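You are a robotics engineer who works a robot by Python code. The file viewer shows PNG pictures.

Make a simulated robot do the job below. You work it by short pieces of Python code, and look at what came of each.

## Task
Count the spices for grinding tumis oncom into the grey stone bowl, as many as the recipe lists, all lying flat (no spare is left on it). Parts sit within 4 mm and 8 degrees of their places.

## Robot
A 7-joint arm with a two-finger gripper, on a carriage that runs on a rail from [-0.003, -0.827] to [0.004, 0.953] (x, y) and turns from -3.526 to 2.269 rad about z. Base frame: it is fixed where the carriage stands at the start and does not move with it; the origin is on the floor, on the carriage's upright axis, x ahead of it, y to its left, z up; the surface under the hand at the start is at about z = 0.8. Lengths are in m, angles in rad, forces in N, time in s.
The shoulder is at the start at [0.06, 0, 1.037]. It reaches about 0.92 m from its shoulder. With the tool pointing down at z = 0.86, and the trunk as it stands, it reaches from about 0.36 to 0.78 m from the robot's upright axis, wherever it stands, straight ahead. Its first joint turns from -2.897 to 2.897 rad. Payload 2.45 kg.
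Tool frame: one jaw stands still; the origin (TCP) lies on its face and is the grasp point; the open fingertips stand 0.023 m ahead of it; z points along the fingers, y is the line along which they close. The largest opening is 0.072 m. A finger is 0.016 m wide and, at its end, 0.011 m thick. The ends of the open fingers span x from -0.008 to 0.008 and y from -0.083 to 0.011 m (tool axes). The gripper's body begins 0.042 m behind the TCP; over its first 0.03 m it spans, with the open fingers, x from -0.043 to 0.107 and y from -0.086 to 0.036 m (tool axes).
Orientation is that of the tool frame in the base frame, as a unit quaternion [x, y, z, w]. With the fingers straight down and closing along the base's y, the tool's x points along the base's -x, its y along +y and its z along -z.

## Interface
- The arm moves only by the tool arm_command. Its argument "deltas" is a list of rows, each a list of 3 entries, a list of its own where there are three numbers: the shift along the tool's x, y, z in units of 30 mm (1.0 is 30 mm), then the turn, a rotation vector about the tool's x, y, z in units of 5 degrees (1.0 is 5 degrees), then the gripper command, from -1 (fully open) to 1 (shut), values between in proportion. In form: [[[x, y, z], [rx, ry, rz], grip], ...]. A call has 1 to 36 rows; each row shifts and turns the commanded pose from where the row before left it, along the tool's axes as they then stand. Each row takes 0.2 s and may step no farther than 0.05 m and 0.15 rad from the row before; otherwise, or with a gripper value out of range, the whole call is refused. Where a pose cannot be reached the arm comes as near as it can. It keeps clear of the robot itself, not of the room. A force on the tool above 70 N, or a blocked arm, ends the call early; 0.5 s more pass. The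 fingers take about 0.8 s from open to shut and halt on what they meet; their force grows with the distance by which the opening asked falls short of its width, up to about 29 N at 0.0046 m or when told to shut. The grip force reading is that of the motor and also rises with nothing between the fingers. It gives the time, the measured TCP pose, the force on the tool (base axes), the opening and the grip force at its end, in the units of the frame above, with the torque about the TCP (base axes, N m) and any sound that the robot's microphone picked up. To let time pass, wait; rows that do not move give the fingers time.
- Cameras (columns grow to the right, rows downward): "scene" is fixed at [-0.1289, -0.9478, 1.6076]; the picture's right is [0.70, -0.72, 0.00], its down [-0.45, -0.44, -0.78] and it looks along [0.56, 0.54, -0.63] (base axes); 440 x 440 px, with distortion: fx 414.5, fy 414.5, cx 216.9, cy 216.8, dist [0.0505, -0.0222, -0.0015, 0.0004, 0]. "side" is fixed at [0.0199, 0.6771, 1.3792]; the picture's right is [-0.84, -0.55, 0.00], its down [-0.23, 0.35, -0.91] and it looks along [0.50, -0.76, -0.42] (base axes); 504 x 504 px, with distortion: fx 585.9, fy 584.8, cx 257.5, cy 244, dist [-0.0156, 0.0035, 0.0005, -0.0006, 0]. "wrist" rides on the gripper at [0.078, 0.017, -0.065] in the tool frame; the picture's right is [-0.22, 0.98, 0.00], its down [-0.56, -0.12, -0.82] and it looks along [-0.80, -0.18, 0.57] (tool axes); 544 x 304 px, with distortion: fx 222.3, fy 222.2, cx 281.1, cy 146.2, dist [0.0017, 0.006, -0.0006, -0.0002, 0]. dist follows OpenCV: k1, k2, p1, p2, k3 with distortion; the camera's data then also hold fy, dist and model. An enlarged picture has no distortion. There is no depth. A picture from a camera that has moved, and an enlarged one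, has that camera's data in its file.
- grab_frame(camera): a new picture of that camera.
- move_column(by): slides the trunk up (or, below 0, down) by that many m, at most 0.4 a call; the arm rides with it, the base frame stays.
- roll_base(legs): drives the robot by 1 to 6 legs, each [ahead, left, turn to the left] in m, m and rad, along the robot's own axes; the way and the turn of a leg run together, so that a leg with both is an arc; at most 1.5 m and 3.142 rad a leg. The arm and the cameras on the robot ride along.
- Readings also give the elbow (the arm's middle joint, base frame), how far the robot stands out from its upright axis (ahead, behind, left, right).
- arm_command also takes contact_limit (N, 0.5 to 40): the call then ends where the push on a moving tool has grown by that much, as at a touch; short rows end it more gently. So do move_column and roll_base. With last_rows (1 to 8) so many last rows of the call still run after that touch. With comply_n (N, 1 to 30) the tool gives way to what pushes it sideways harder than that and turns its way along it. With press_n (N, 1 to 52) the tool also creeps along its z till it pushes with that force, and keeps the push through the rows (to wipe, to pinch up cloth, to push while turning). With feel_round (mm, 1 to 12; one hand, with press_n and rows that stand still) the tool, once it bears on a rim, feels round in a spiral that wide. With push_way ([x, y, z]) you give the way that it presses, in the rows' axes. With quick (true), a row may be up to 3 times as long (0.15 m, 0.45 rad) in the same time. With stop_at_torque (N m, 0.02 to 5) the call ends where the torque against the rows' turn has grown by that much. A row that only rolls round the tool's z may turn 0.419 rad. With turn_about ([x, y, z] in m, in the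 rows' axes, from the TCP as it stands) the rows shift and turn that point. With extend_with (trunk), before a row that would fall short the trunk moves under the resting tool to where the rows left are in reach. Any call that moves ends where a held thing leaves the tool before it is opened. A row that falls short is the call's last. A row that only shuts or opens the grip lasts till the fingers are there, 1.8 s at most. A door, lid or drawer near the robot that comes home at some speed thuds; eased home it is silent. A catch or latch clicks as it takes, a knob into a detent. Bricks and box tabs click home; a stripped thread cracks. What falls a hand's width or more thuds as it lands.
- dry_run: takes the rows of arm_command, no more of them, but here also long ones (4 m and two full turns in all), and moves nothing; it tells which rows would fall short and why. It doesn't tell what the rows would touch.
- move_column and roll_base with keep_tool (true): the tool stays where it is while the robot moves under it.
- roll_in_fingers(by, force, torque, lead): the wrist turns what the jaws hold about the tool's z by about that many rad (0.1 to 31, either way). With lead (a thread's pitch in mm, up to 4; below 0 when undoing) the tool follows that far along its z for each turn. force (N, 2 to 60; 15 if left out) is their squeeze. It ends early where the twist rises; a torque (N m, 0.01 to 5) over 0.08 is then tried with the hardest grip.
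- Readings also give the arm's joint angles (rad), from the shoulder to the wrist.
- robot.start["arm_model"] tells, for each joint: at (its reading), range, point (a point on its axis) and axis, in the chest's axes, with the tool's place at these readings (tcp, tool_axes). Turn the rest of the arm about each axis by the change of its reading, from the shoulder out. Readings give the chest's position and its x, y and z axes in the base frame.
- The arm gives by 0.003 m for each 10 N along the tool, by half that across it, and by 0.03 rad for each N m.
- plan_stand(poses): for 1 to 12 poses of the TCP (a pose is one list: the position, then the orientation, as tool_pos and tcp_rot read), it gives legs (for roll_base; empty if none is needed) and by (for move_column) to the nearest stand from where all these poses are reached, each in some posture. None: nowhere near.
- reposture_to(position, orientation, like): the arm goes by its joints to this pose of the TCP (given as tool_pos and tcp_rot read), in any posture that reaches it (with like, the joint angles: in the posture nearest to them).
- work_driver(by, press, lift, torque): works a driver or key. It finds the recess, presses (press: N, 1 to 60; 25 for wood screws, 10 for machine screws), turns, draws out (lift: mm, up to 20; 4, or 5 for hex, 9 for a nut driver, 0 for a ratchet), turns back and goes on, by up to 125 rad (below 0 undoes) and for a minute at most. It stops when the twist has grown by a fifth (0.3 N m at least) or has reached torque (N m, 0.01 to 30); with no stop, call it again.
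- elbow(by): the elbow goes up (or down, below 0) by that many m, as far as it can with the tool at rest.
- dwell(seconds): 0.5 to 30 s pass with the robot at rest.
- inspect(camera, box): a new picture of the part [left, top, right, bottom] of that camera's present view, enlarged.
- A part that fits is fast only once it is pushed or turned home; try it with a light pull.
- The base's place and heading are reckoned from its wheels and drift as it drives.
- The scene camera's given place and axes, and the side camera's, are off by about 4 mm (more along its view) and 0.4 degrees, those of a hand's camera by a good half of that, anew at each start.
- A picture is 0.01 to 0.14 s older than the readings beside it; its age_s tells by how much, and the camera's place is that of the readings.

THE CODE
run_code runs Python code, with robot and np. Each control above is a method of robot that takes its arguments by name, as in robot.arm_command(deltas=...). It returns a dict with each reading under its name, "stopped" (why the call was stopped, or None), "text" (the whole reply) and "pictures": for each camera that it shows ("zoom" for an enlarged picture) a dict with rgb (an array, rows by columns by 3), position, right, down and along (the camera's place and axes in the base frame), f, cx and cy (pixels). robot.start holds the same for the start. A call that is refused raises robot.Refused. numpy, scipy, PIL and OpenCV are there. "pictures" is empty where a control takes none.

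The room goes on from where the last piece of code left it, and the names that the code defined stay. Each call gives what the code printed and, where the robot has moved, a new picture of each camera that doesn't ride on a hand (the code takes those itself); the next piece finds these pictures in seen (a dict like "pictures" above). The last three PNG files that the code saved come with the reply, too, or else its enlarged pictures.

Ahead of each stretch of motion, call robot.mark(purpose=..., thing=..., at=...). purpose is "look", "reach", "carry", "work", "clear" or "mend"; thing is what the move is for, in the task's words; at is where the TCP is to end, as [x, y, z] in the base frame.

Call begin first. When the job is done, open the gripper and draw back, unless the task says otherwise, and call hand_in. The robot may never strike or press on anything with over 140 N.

Request:
begin()

```text
The code runs in /workdir/runs/start0.
time_s: 0.0
tool_pos: [0.4468, 0.3612, 1.1508]
tcp_rot: [-0.001, 1.0, 0.0, 0.0]
contact_force: [-0.4, -0.2, -0.2]
moment: [0.0, 0.02, -0.01]
opening: 0.0719
grip_force: 0.0
joint angles: [-1.011, 0.464, -0.398, 1.419, -0.271, 1.541, 0.148]
elbow: [0.1861, 0.1742, 1.3846]
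trunk travel left (down, up): [-0.52, 0.07]
robot x, y, heading: [0.003, 0.0037, -0.001]
stands out: [0.497, 0.228, 1.164, 1.037]
chest position: [0.0011, 0.0005, 1.0363]
chest axes: [[1.0, 0.0, 0.0], [0.0, 1.0, 0.0], [0.0, 0.0, 1.0]]
at 0 s; pictures: scene, side
```

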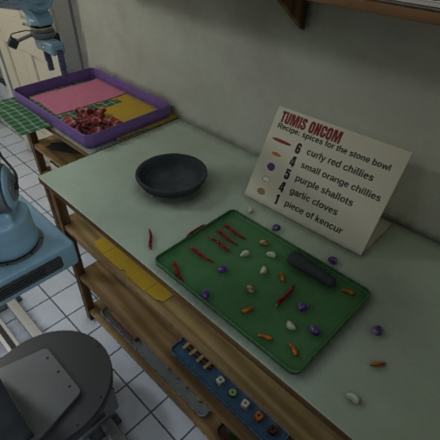

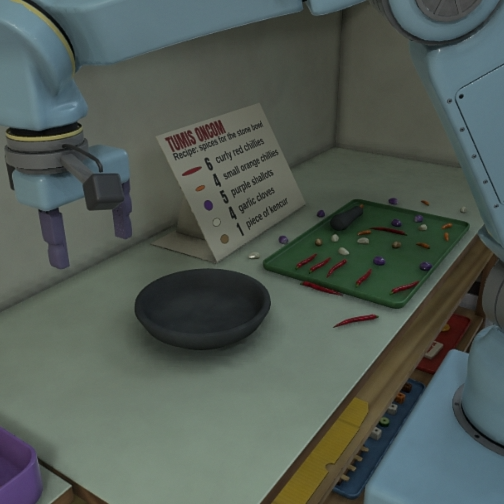

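```python
print(robot.start.keys())
for k,v in robot.start.items():
    if k not in('pictures','text'): print(k,v)
for c,p in robot.start['pictures'].items():
    print(c,{k:(v if k!='rgb' else v.shape) for k,v in p.items()})
r=robot.inspect(camera='scene',box=[240,100,420,260])
r=robot.inspect(camera='scene',box=[140,195,290,345])
r=robot.inspect(camera='scene',box=[230,240,410,420])
print(r['text']); print({k:(v if k!='rgb' else v.shape) for k,v in r['pictures']['zoom'].items()})
```

```text
dict_keys(['stopped', 'text', 'time_s', 'tool_pos', 'tcp_rot', 'contact_force', 'moment', 'opening', 'grip_force', 'joint angles', 'elbow', 'trunk travel left (down, up)', 'robot x, y, heading', 'stands out', 'chest position', 'chest axes', 'pictures', 'arm_model'])
stopped None
time_s 0.0
tool_pos [0.4468, 0.3612, 1.1508]
tcp_rot [-0.001, 1.0, 0.0, 0.0]
contact_force [-0.4, -0.2, -0.2]
moment [0.0, 0.02, -0.01]
opening 0.0719
grip_force 0.0
joint angles [-1.011, 0.464, -0.398, 1.419, -0.271, 1.541, 0.148]
elbow [0.1861, 0.1742, 1.3846]
trunk travel left (down, up) [-0.52, 0.07]
robot x, y, heading [0.003, 0.0037, -0.001]
stands out [0.497, 0.228, 1.164, 1.037]
chest position [0.0011, 0.0005, 1.0363]
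chest axes [[1.0, 0.0, 0.0], [0.0, 1.0, 0.0], [0.0, 0.0, 1.0]]
arm_model {'at': [-1.01037, 0.46443, -0.39863, 1.41878, -0.27, 1.5406, 0.14818], 'range': [[-2.86234, 2.86234], [-1.46608, 2.05949], [-2.56563, 2.56563], [0.03491, 2.56563], [-2.86234, 2.86234], [-2.86234, 2.86234], [-3.00197, 3.00197]], 'point': [[0.06, 0.0, -0.1684], [0.06, 0.0, 0.0], [0.089, 0.0462, 0.1089], [0.186, 0.1728, 0.3471], [0.2729, 0.2407, 0.355], [0.4479, 0.3605, 0.2949], [0.4479, 0.3605, 0.2249]], 'axis': [[0.0, 0.0, -1.0], [-0.847, 0.5316, 0.0], [0.2381, 0.3794, 0.894], [-0.5962, 0.7838, -0.1739], [0.794, 0.5434, -0.2727], [-0.128, 0.8565, -0.5001], [0.0001, 0.0001, -1.0]], 'slides': [False, False, False, False, False, False, False], 'tcp': [0.4479, 0.3605, 0.1133], 'tool_axes': [[-1.0, -0.0001, -0.0001], [-0.0001, 1.0, 0.0001], [0.0001, 0.0001, -1.0]]}
scene {'position': array([-0.1289, -0.9478,  1.6076]), 'right': array([ 0.6978, -0.7163,  0.    ]), 'down': array([-0.4521, -0.4404, -0.7757]), 'along': array([ 0.5556,  0.5413, -0.6311]), 'f': 414.5, 'cx': 216.9, 'cy': 216.8, 'fy': 414.5, 'dist': array([ 0.0505, -0.0222, -0.0015,  0.0004,  0.    ]), 'model': 'radial', 'age_s': 0.115, 'rgb': (440, 440, 3)}
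wrist {'position': array([0.3701, 0.3772, 1.2161]), 'right': array([ 0.2186,  0.9758, -0.001 ]), 'down': array([ 0.5596, -0.1245,  0.8194]), 'along': array([ 0.7994, -0.1797, -0.5732]), 'f': 222.3, 'cx': 281.1, 'cy': 146.2, 'fy': 222.2, 'dist': array([ 0.0017,  0.006 , -0.0006, -0.0002,  0.    ]), 'model': 'radial', 'age_s': 0.116, 'rgb': (304, 544, 3)}
side {'position': array([0.0199, 0.6771, 1.3792]), 'right': array([-0.8362, -0.5485,  0.    ]), 'down': array([-0.2315,  0.3529, -0.9066]), 'along': array([ 0.4973, -0.7581, -0.422 ]), 'f': 585.9, 'cx': 257.5, 'cy': 244.0, 'fy': 584.8, 'dist': array([-0.0156,  0.0035,  0.0005, -0.0006,  0.    ]), 'model': 'radial', 'age_s': 0.111, 'rgb': (504, 504, 3)}
2.47 times; it has an f, cx and cy of its own
{'position': array([-0.1289, -0.9478,  1.6076]), 'right': array([ 0.6978, -0.7163,  0.    ]), 'down': array([-0.4521, -0.4404, -0.7757]), 'along': array([ 0.5556,  0.5413, -0.6311]), 'f': 1022.6, 'cx': -31.8, 'cy': -57.2, 'age_s': 0.115, 'rgb': (440, 440, 3)}
at 0 s; pictures: 002_zoom.png, 003_zoom.png, 004_zoom.png
```

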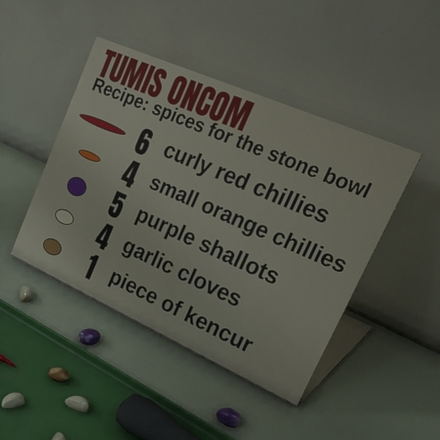

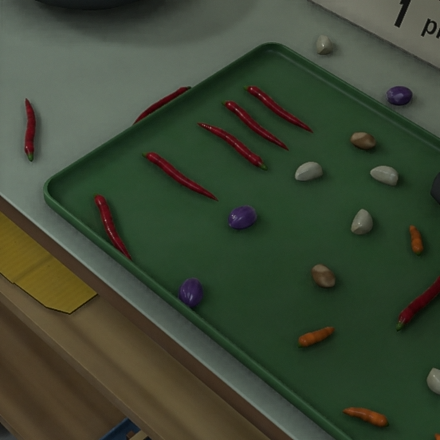

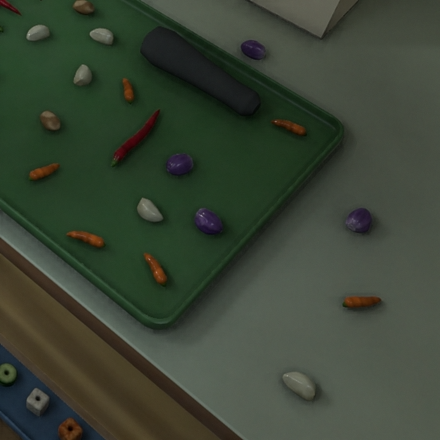

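```python
import cv2
from PIL import Image
from scipy.spatial.transform import Rotation as R
def save(rgb,name,scale=1,gain=1.0):
    a=np.clip(rgb.astype(float)*gain,0,255).astype(np.uint8)
    if scale!=1: a=cv2.resize(a,None,fx=scale,fy=scale,interpolation=cv2.INTER_CUBIC)
    Image.fromarray(a).save(name)
def zoom(cam,box):
    return robot.inspect(camera=cam,box=box)['pictures']['zoom']
z1=zoom('side',[240,180,480,340]); save(z1['rgb'],'a.png',2,1.4)
z2=zoom('side',[120,220,290,390]); save(z2['rgb'],'b.png',2,1.6)
w=robot.grab_frame(camera='wrist')['pictures']['wrist']; save(w['rgb'],'c.png',2,1.3)
print(z1['rgb'].shape,z1['f'])
```

```text
(504, 504, 3) 1226.7
at 0 s; pictures: a.png, b.png, c.png
```

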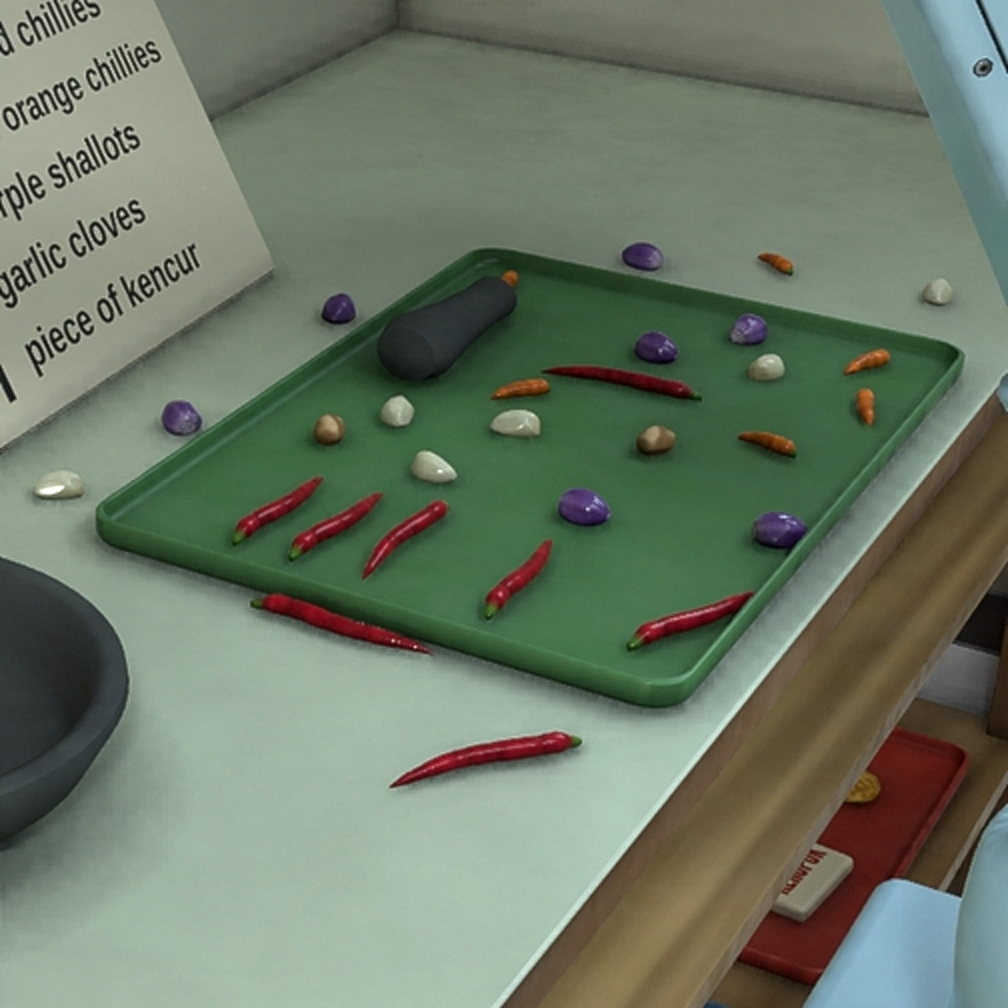

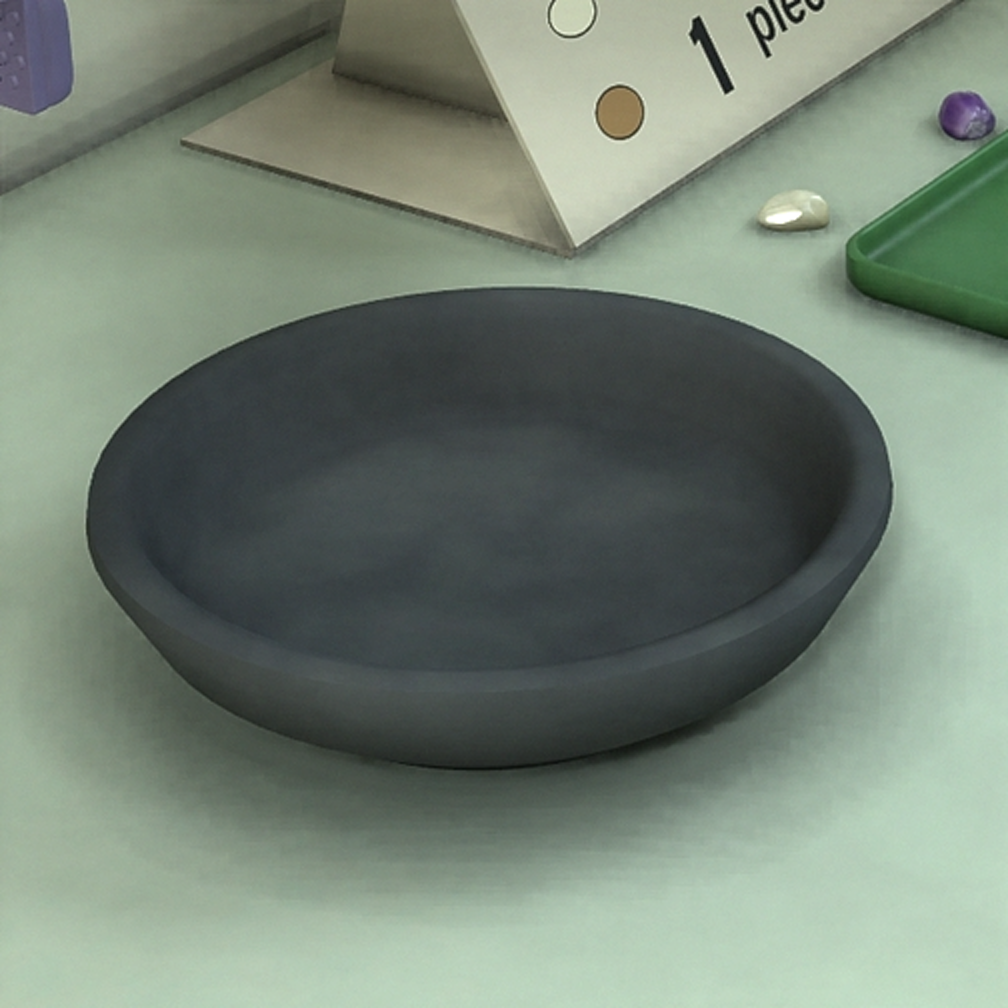

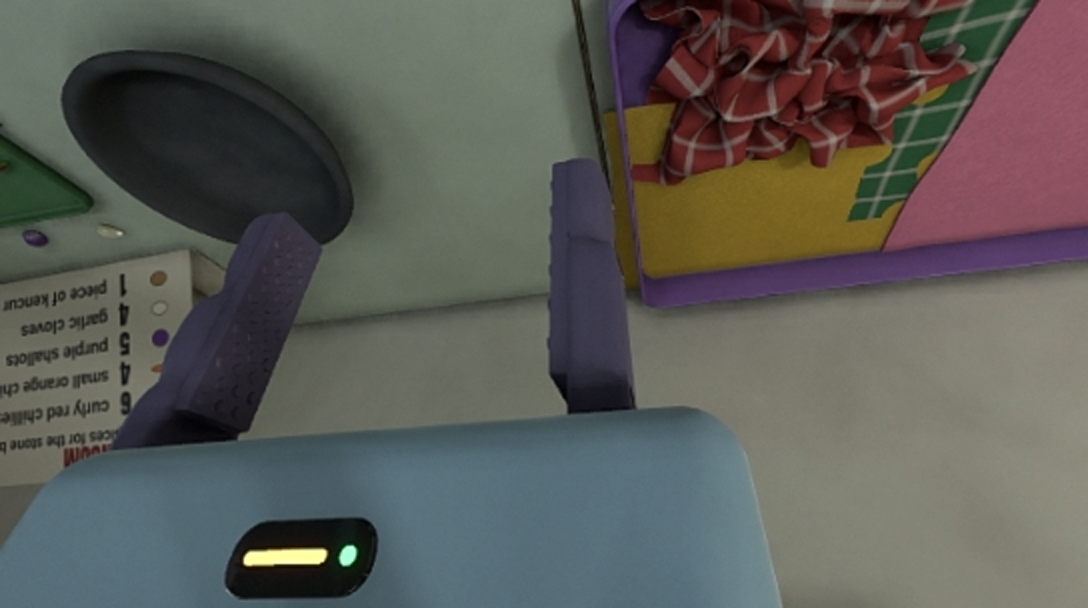

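```python
def ray(p,u,v):
    fx=p['f']; fy=p.get('fy',fx)
    if p.get('dist') is not None and len(np.atleast_1d(p.get('dist')))==5:
        K=np.array([[fx,0,p['cx']],[0,fy,p['cy']],[0,0,1.]])
        x,y=cv2.undistortPoints(np.array([[[u,v]]],float),K,np.array(p['dist'],float))[0,0]
    else: x,y=(u-p['cx'])/fx,(v-p['cy'])/fy
    d=np.array(p['along'])+x*np.array(p['right'])+y*np.array(p['down'])
    return np.array(p['position'],float),d/np.linalg.norm(d)
def proj(p,X):
    X=np.atleast_2d(np.array(X,float))-p['position']
    c=np.stack([X@p['right'],X@p['down'],X@p['along']],1)
    fx=p['f']; fy=p.get('fy',fx)
    K=np.array([[fx,0,p['cx']],[0,fy,p['cy']],[0,0,1.]])
    d=np.array(p['dist'],float) if p.get('dist') is not None else np.zeros(5)
    return cv2.projectPoints(c,np.zeros(3),np.zeros(3),K,d)[0][:,0]
def onz(p,u,v,z):
    o,d=ray(p,u,v); return o+d*(z-o[2])/d[2]
def tri(rays):
    A=np.zeros((3,3));b=np.zeros(3)
    for o,d in rays:
        M=np.eye(3)-np.outer(d,d);A+=M;b+=M@o
    X=np.linalg.solve(A,b)
    return X,[np.linalg.norm(np.cross(X-o,d)) for o,d in rays]
zs=zoom('scene',[140,195,400,420]); save(zs['rgb'],'a.png',2.5,1.7)
print(zs['f'],zs['rgb'].shape)
S0=robot.grab_frame(camera='scene')['pictures']['scene']; D0=robot.grab_frame(camera='side')['pictures']['side']
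# side px in z1 (x2 picture) ; scene px in the full picture
pairs={'P1':((583,506),(222,269)),'P2':((779,529),(205.5,295)),'P3':((656,346),(303,307)),'P4':((748,329),(315,330)),'P5':((642,256),(377,330)),'P6':((338,308),(333,260)),'P7':((181,417),(276,227)),
'G1':((433,466),(245,253)),'G2':((397,411),(271,254)),'G3':((515,423),(263,270)),'G4':((766,367),(291,325)),'G5':((937,292),(352,398)),'G6':((58,485),(250,210)),
'K1':((329,429),(263,242)),'K2':((656,439),(250,289))}
for k,(a,b) in pairs.items():
    X,e=tri([ray(z1,a[0]/2-.25,a[1]/2-.25),ray(S0,*b)]); print(k,X.round(4),np.round(e,4))
```

```text
706.6 (440, 440, 3)
P1 [ 0.4263 -0.4248  0.8079] [0.0012 0.0012]
P2 [ 0.3333 -0.4564  0.8075] [0.0019 0.0019]
P3 [ 0.4729 -0.6501  0.8077] [0.0004 0.0004]
P4 [ 0.4368 -0.7076  0.8076] [0.0012 0.0012]
P5 [ 0.5419 -0.8059  0.8014] [0.0001 0.0001]
P6 [ 0.6673 -0.6129  0.8016] [0.0001 0.0001]
P7 [ 0.6664 -0.4178  0.8021] [0.0017 0.0017]
G1 [ 0.5142 -0.4281  0.8071] [0.0018 0.0018]
G2 [ 0.562  -0.4817  0.8071] [0.0011 0.0011]
G3 [ 0.4999 -0.5041  0.8068] [0.0013 0.0013]
G4 [ 0.4097 -0.6603  0.8063] [0.0019 0.0019]
G5 [ 0.3595 -0.8475  0.8011] [0.0004 0.0004]
G6 [ 0.6766 -0.3075  0.8009] [0.0011 0.0011]
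K1 [ 0.582  -0.4364  0.8089] [0.0018 0.0018]
K2 [ 0.4248 -0.5232  0.8087] [0.0014 0.0014]
at 0 s; pictures: a.png
```

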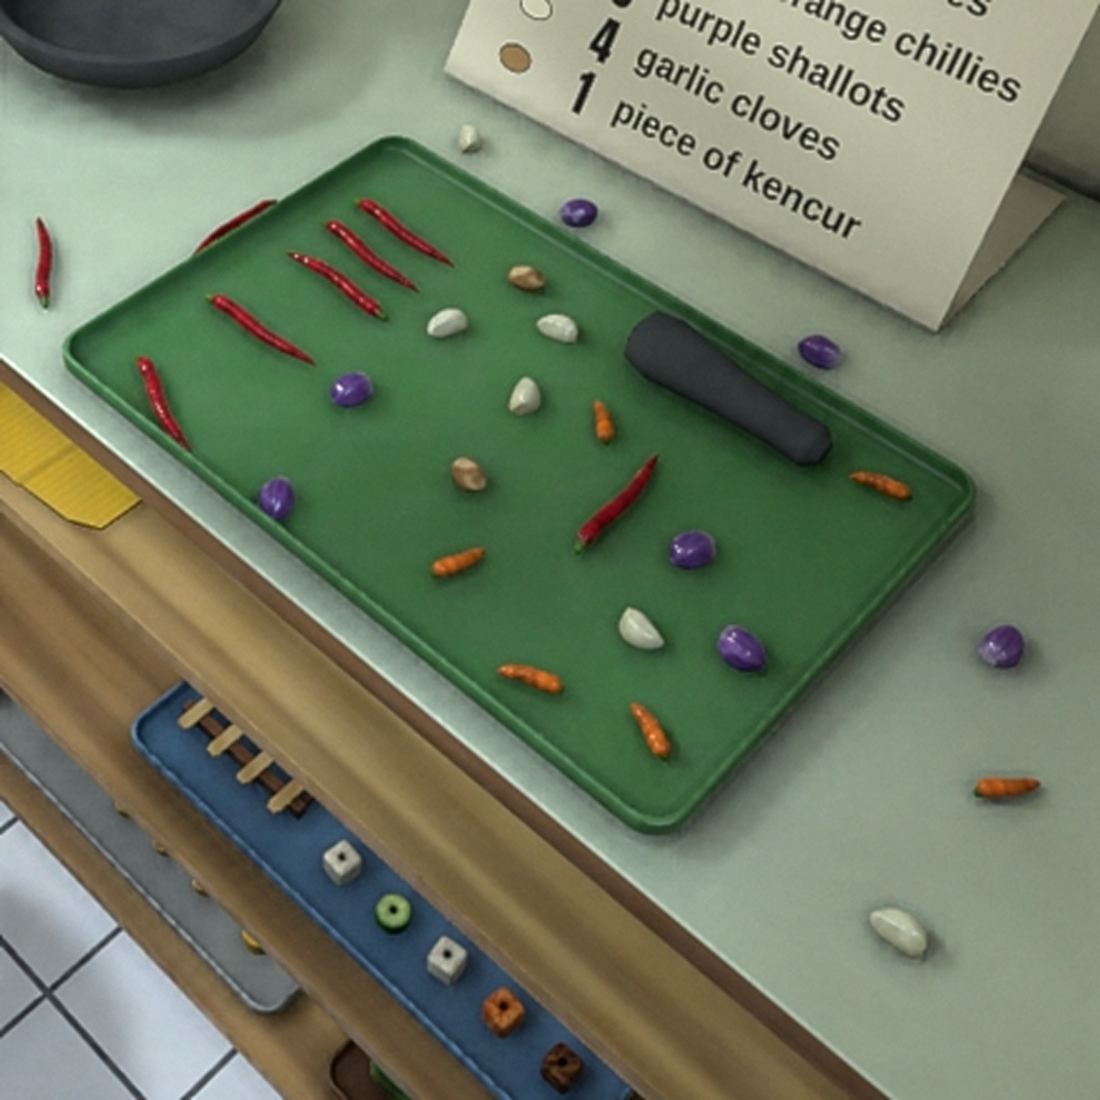

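```python
def ortho(p,x0,x1,y0,y1,z,res=0.0005):
    # picture: up=+x, left=+y
    xs=np.arange(x1,x0,-res); ys=np.arange(y1,y0,-res)
    XX,YY=np.meshgrid(xs,ys,indexing='ij')
    P=np.stack([XX,YY,np.full_like(XX,z)],-1).reshape(-1,3)-p['position']
    c=np.stack([P@p['right'],P@p['down'],P@p['along']],1)
    x=c[:,0]/c[:,2];y=c[:,1]/c[:,2]
    if p.get('dist') is not None:
        k1,k2,p1,p2,k3=p['dist']; r2=x*x+y*y; f=1+k1*r2+k2*r2*r2+k3*r2**3
        x,y=x*f+2*p1*x*y+p2*(r2+2*x*x), y*f+p1*(r2+2*y*y)+2*p2*x*y
    u=(x*p['f']+p['cx']).reshape(XX.shape).astype(np.float32); v=(y*p.get('fy',p['f'])+p['cy']).reshape(XX.shape).astype(np.float32)
    im=cv2.remap(p['rgb'],u,v,cv2.INTER_CUBIC)
    H,W=p['rgb'].shape[:2]
    m=(u>=1)&(u<W-2)&(v>=1)&(v<H-2)&(c[:,2].reshape(XX.shape)>0)
    im[~m]=0
    return im,m
def grid(im,x1,y1,res,step=0.05):
    im=np.ascontiguousarray(im.copy());H,W=im.shape[:2]
    for x in np.arange(np.floor(x1/step+1e-6)*step,x1-H*res,-step):
        r=int(round((x1-x)/res)); im[r:r+1]=(im[r:r+1]*0.6+100).astype(np.uint8); cv2.putText(im,'%.2f'%x,(2,r-2),0,0.4,(255,255,0),1)
    for y in np.arange(np.floor(y1/step+1e-6)*step,y1-W*res,-step):
        c=int(round((y1-y)/res)); im[:,c:c+1]=(im[:,c:c+1]*0.6+100).astype(np.uint8); cv2.putText(im,'%.2f'%y,(c+2,12),0,0.4,(255,255,0),1)
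    return im
def zoom_at(cam,X,half):
    p=S0 if cam=='scene' else D0
    u,v=proj(p,X)[0]; H,W=p['rgb'].shape[:2]
    l=int(np.clip(u-half,0,W-2*half)); t=int(np.clip(v-half,0,H-2*half))
    return zoom(cam,[l,t,l+2*half,t+2*half])
def mosaic(cam,x0,x1,y0,y1,z,res,half=45,step=0.11):
    acc=None
    for x in np.arange(x0+step/2,x1+step/2,step):
        for y in np.arange(y0+step/2,y1+step/2,step):
            p=zoom_at(cam,[x,y,z],half); im,m=ortho(p,x0,x1,y0,y1,z,res)
            if acc is None: acc=np.zeros(im.shape);wt=np.zeros(m.shape)
            acc+=im*m[...,None];wt+=m
    return (acc/np.maximum(wt,1)[...,None]).astype(np.uint8)
res=0.0005
Ms=mosaic('scene',0.28,0.72,-0.88,-0.18,0.806,res)
Md=mosaic('side',0.28,0.72,-0.88,-0.18,0.806,res)
save(grid(np.clip(Ms*1.7,0,255).astype(np.uint8),0.72,-0.18,res),'a.png')
save(grid(np.clip(Md*1.4,0,255).astype(np.uint8),0.72,-0.18,res),'b.png')
zb=zoom('scene',[125,130,220,225]); save(zb['rgb'],'c.png',2,2.2)
```

```text
at 0 s; pictures: a.png, b.png, c.png
```

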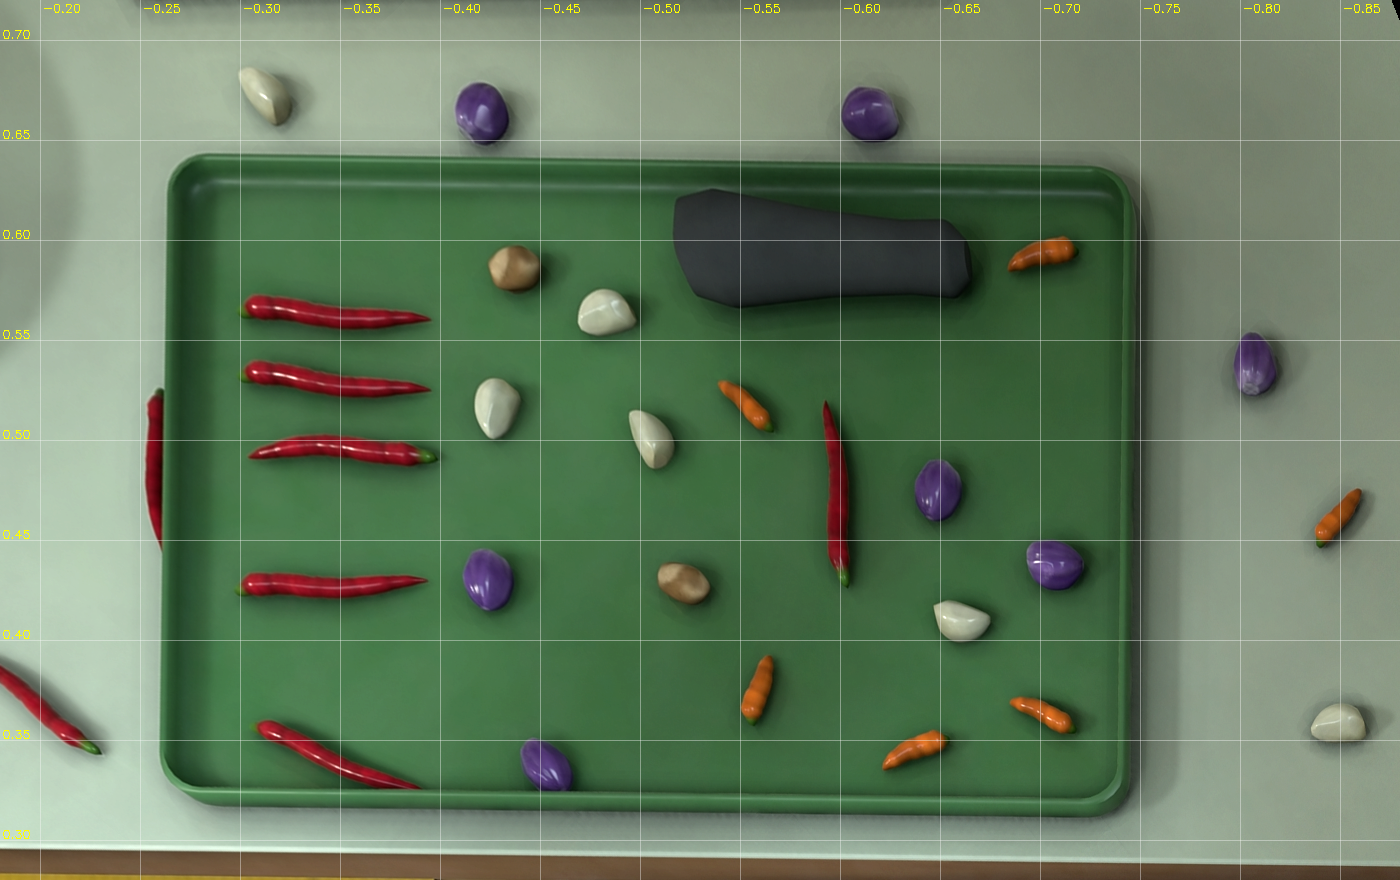

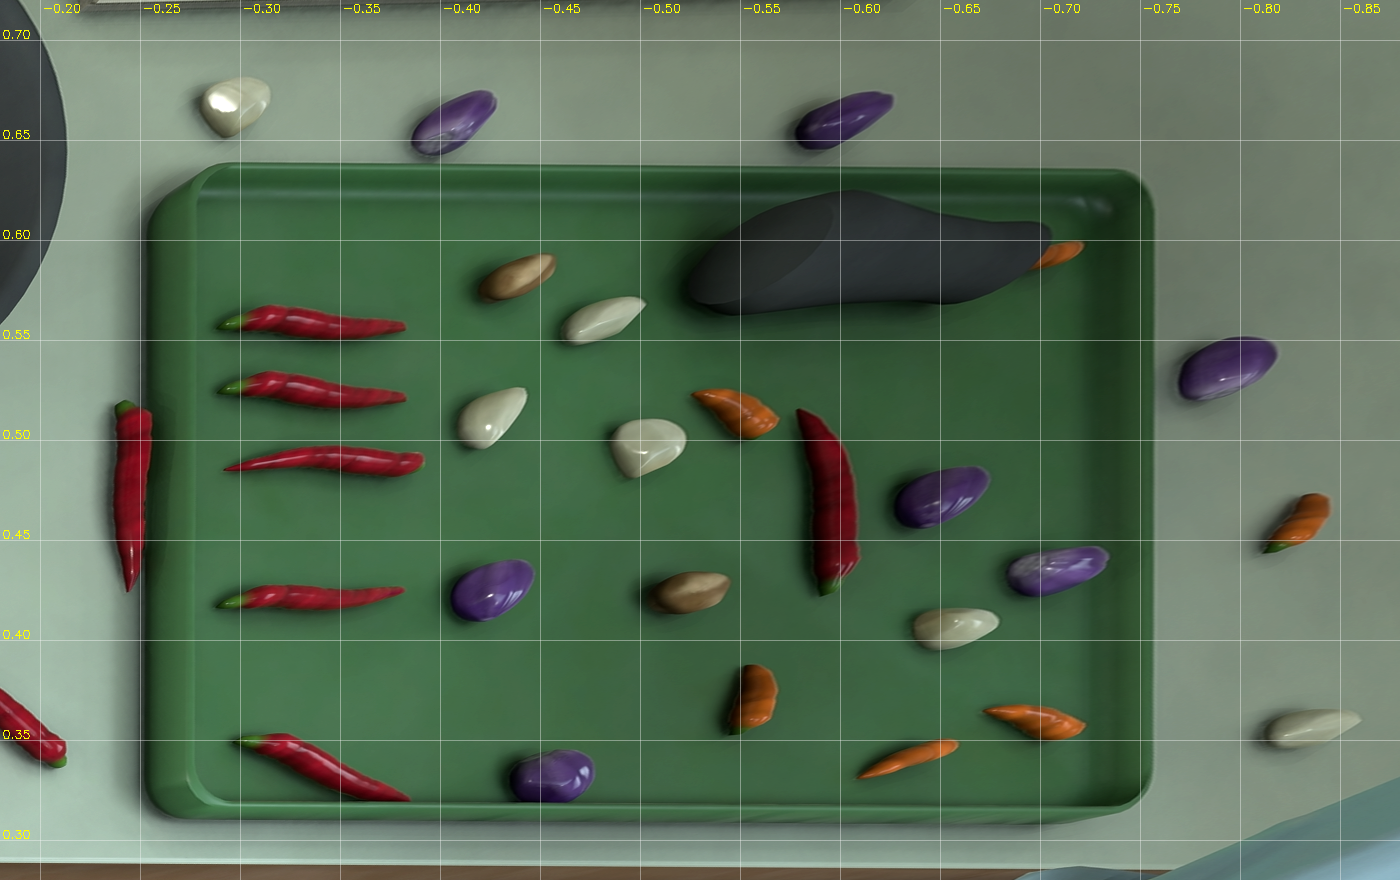

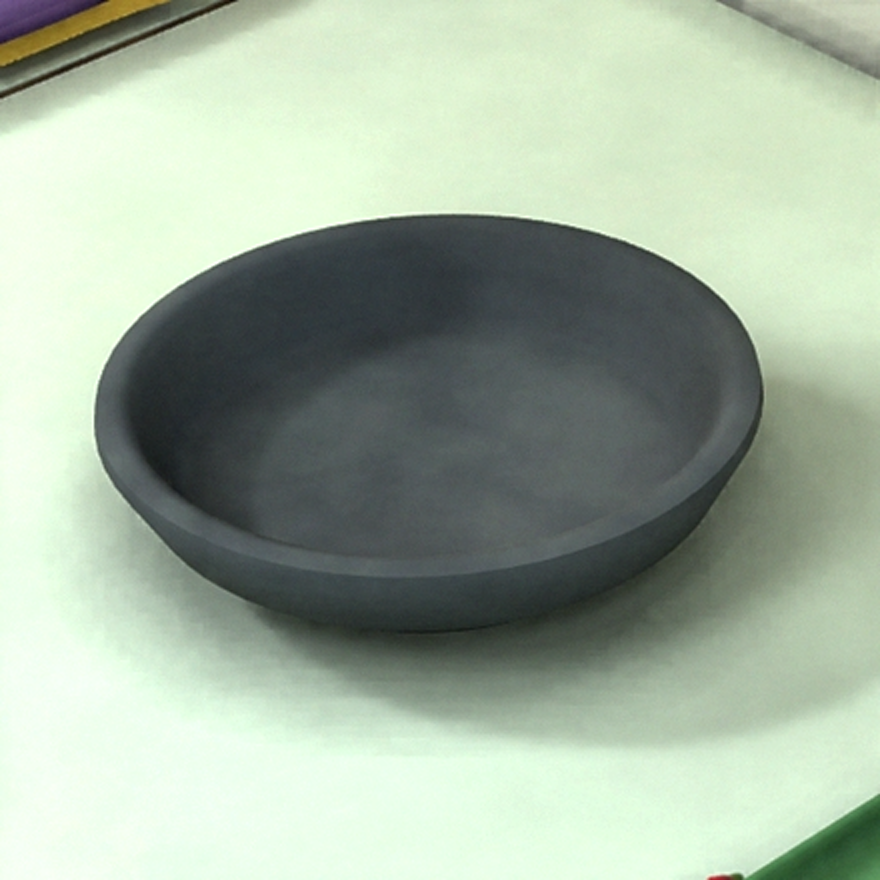

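```python
from scipy.optimize import least_squares
rs=[(95,425),(110,362),(180,290),(300,234),(450,214),(600,236),(700,285),(750,340),(763,395),(745,455),(680,513),(560,562),(420,577),(280,563),(170,522),(112,470)]
rd=[(87,515),(110,440),(200,365),(350,305),(520,287),(700,310),(820,368),(880,435),(892,490),(860,565),(760,635),(620,680),(470,691),(320,675),(190,635),(110,570)]
def f(q):
    out=[]
    for p,pts in((zb,rs),(z2,rd)):
        for u,v in pts:
            X=onz(p,u/2-.25,v/2-.25,q[2]); out.append(np.hypot(X[0]-q[0],X[1]-q[1])-q[3])
    return out
s=least_squares(f,[0.56,-0.05,0.85,0.1]); print(s.x,np.round(s.fun,4))
BC=s.x.copy()
def circ(c,r,z,n=100):
    t=np.linspace(0,2*np.pi,n); return np.stack([c[0]+r*np.cos(t),c[1]+r*np.sin(t),np.full(n,z)],1)
def draw(p,curves,scale=2,gain=2):
    a=np.clip(p['rgb'].astype(float)*gain,0,255).astype(np.uint8); a=cv2.resize(a,None,fx=scale,fy=scale,interpolation=cv2.INTER_CUBIC)
    for C,col in curves:
        uv=(proj(p,C)+.5)*scale-.5
        for q in uv: cv2.circle(a,(int(round(q[0])),int(round(q[1]))),1,col,-1)
    return a
cur=[(circ(BC,BC[3],BC[2]),(255,0,0)),(circ(BC,BC[3]-0.012,BC[2]),(255,255,0)),(circ(BC,0.075,0.812),(0,255,0)),(circ(BC,0.075,0.820),(0,255,255))]
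save(draw(zb,cur,2,2.6),'a.png'); save(draw(z2,cur,2,2.4),'b.png')
w2=zoom('wrist',[20,10,200,140]); save(draw(w2,cur,2,2.6),'c.png')
```

```text
[ 0.59919202 -0.02481043  0.85062149  0.11935682] [-0.0021 -0.0019 -0.0005  0.0034  0.0042  0.0022  0.0008  0.0013  0.0019
  0.0034  0.0021 -0.0003 -0.0046 -0.0058 -0.0044 -0.0029 -0.0014 -0.0024
 -0.0042 -0.0019 -0.0019 -0.0009 -0.0011  0.0014  0.0038  0.0061  0.0055
  0.0042  0.0005 -0.0019 -0.0012 -0.0016]
at 0 s; pictures: a.png, b.png, c.png
```

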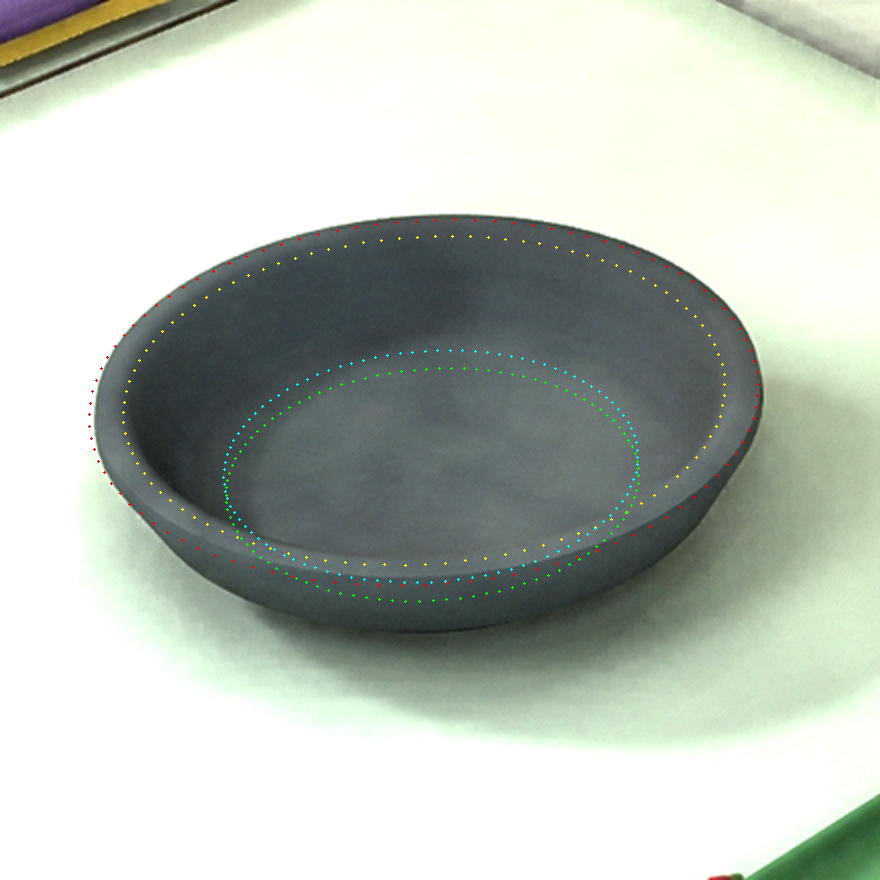

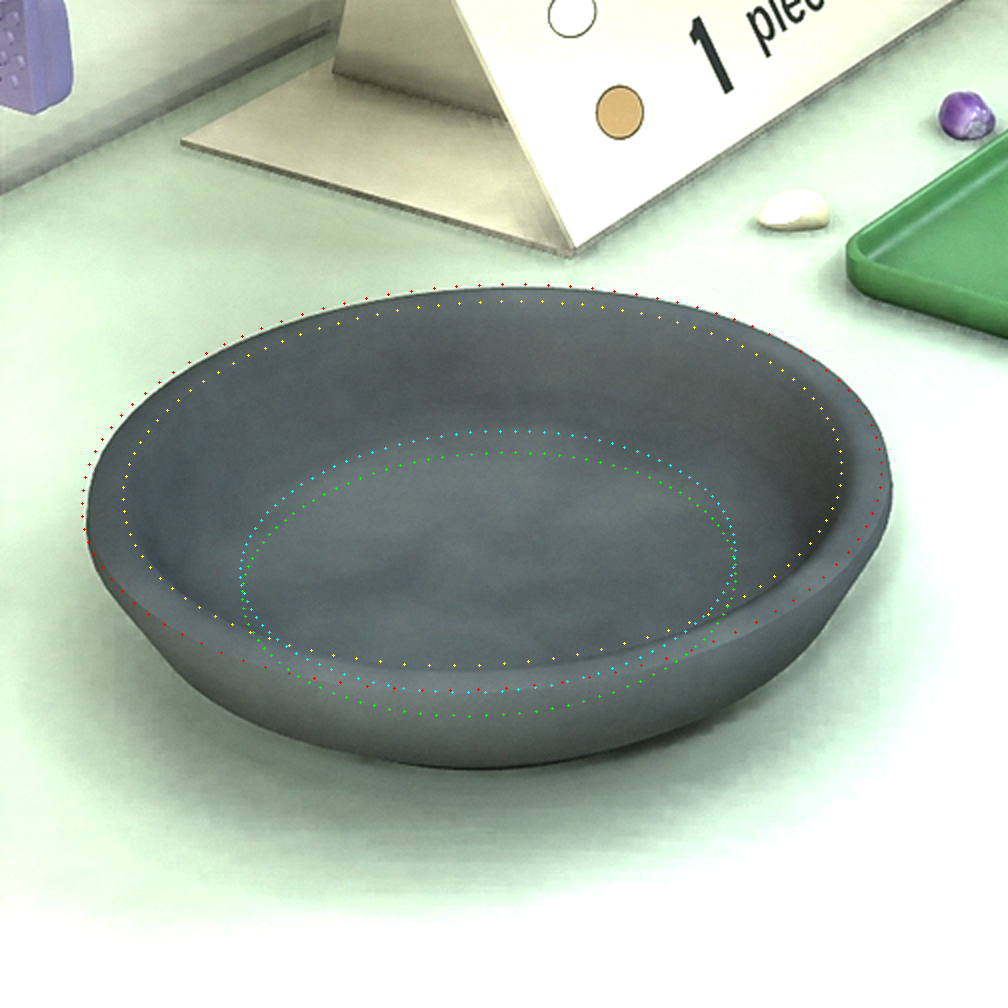

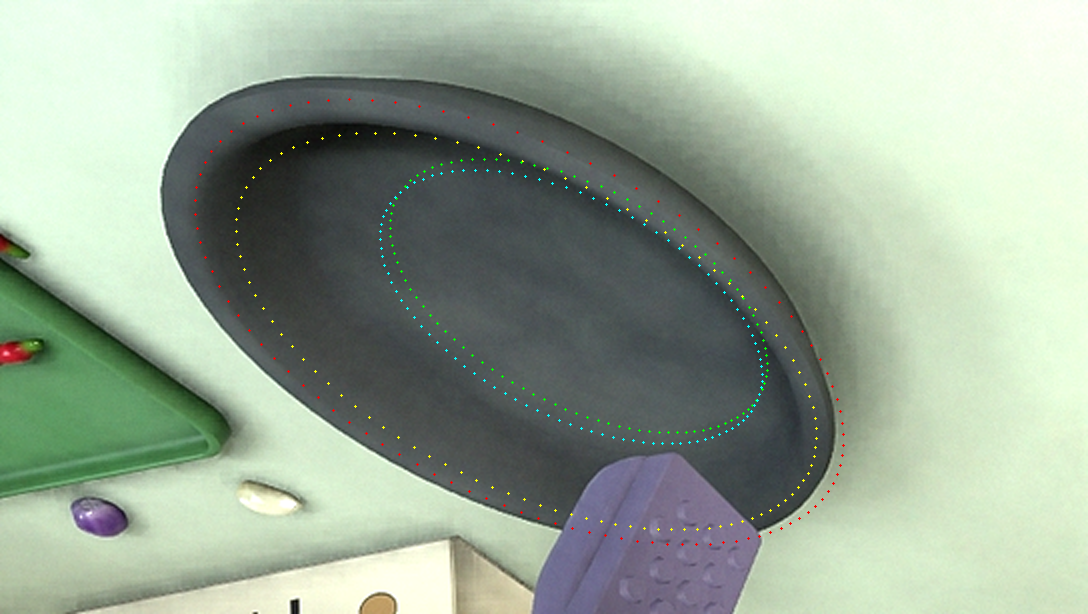

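```python
p=zoom('scene',[0,170,270,440]); save(p['rgb'],'a.png',2,1.8)
p=zoom('side',[250,0,504,504]); save(p['rgb'],'b.png',2,1.2)
def quat(yaw): return (R.from_euler('z',yaw)*R.from_quat([0,1,0,0])).as_quat()
poses=[[0.67,0.0,0.84,*quat(0)],[0.6,0.05,0.84,*quat(0)],[0.37,-0.19,0.82,*quat(-0.8)],[0.427,-0.345,0.82,*quat(1.57)],[0.437,-0.708,0.82,*quat(-1.57)],[0.345,-0.638,0.82,*quat(-1.2)],[0.666,-0.613,0.82,*quat(0)],[0.542,-0.806,0.82,*quat(0)],[0.375,-0.558,0.82,*quat(0)]]
r=robot.plan_stand(poses=[list(map(float,p)) for p in poses]); print(r['text'])
```

```text
legs: [[-0.0011, -0.3036, 0.0], [0.0, 0.0, -0.262]]
by: 0.0
at 0 s; pictures: scene, side, a.png, b.png
```

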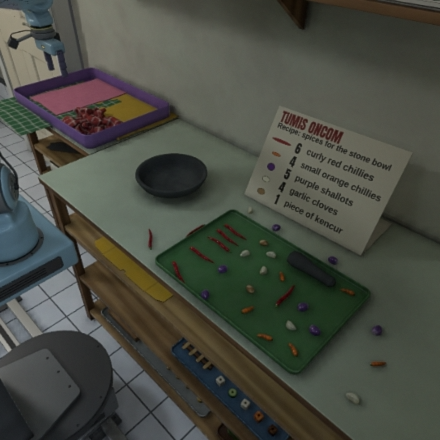

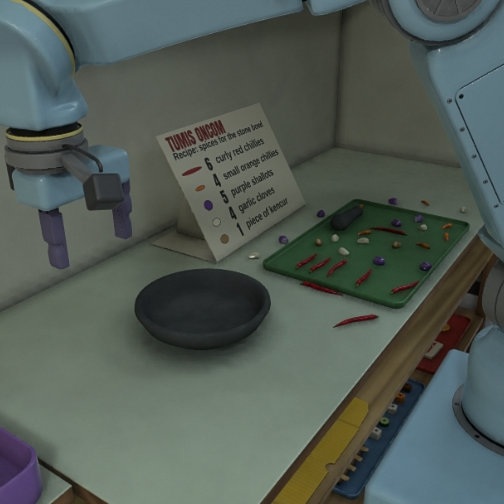

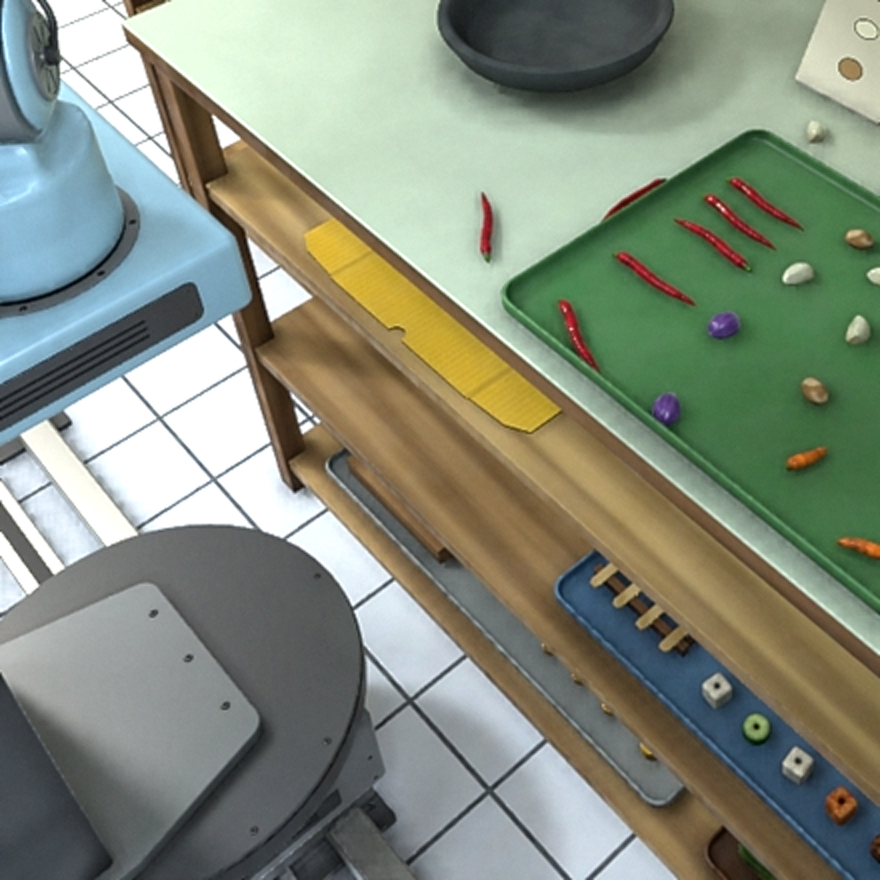

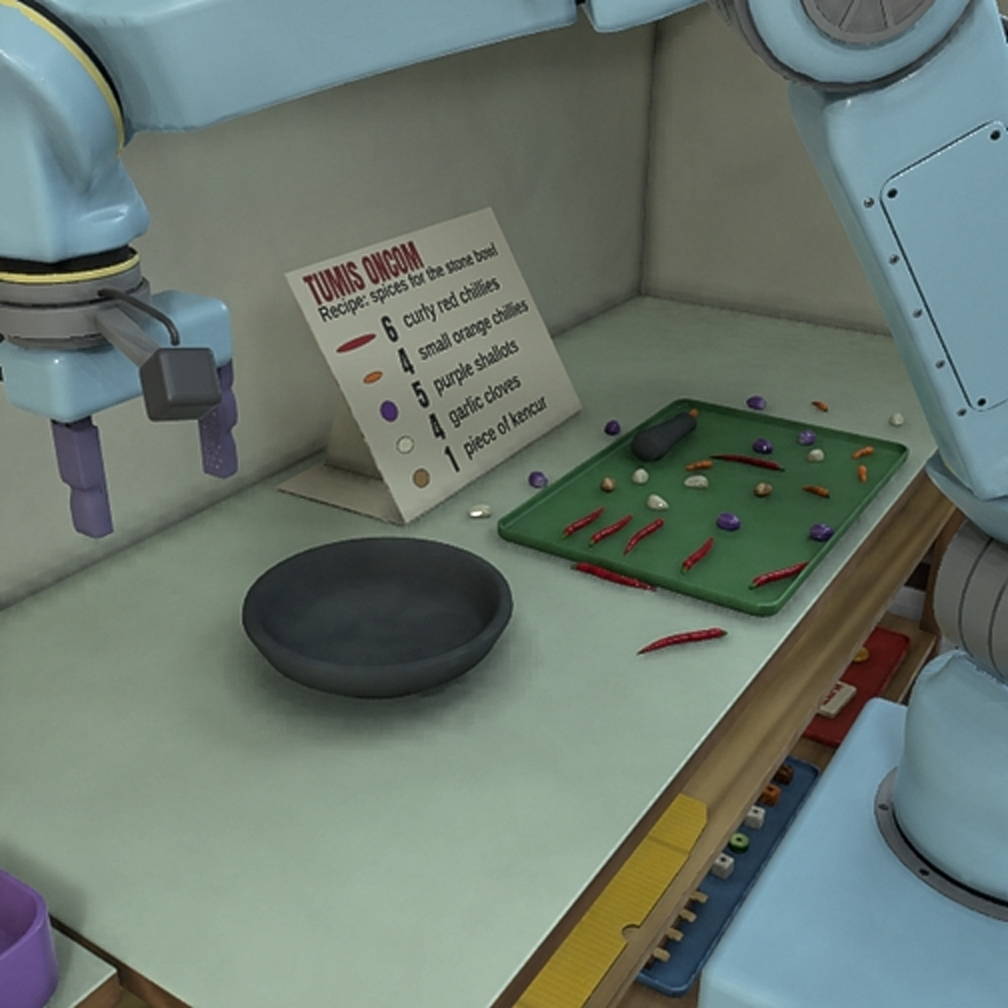

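```python
def Tof(r): return np.array(r['tool_pos'],float),R.from_quat(r['tcp_rot'])
def finger_pts(r,op=None):
    t,Ro=Tof(r); op=r['opening'] if op is None else op
    P=[[x,y,0.023] for x in(-.008,.008) for y in(0,0.011,-op,-op-0.011)]+[[0,0,0]]
    return t+Ro.apply(P)
F=finger_pts(robot.start)
p=zoom('side',[20,170,140,290]); save(draw(p,[(F,(255,0,0))],2,1.5),'a.png')
p=zoom('scene',[15,20,90,95]); save(draw(p,[(F,(255,0,0))],2,1.7),'b.png')
p=zoom('wrist',[70,65,340,216]); save(draw(p,[(F,(255,0,0))],2,1.7),'c.png')
```

```text
at 0 s; pictures: a.png, b.png, c.png
```

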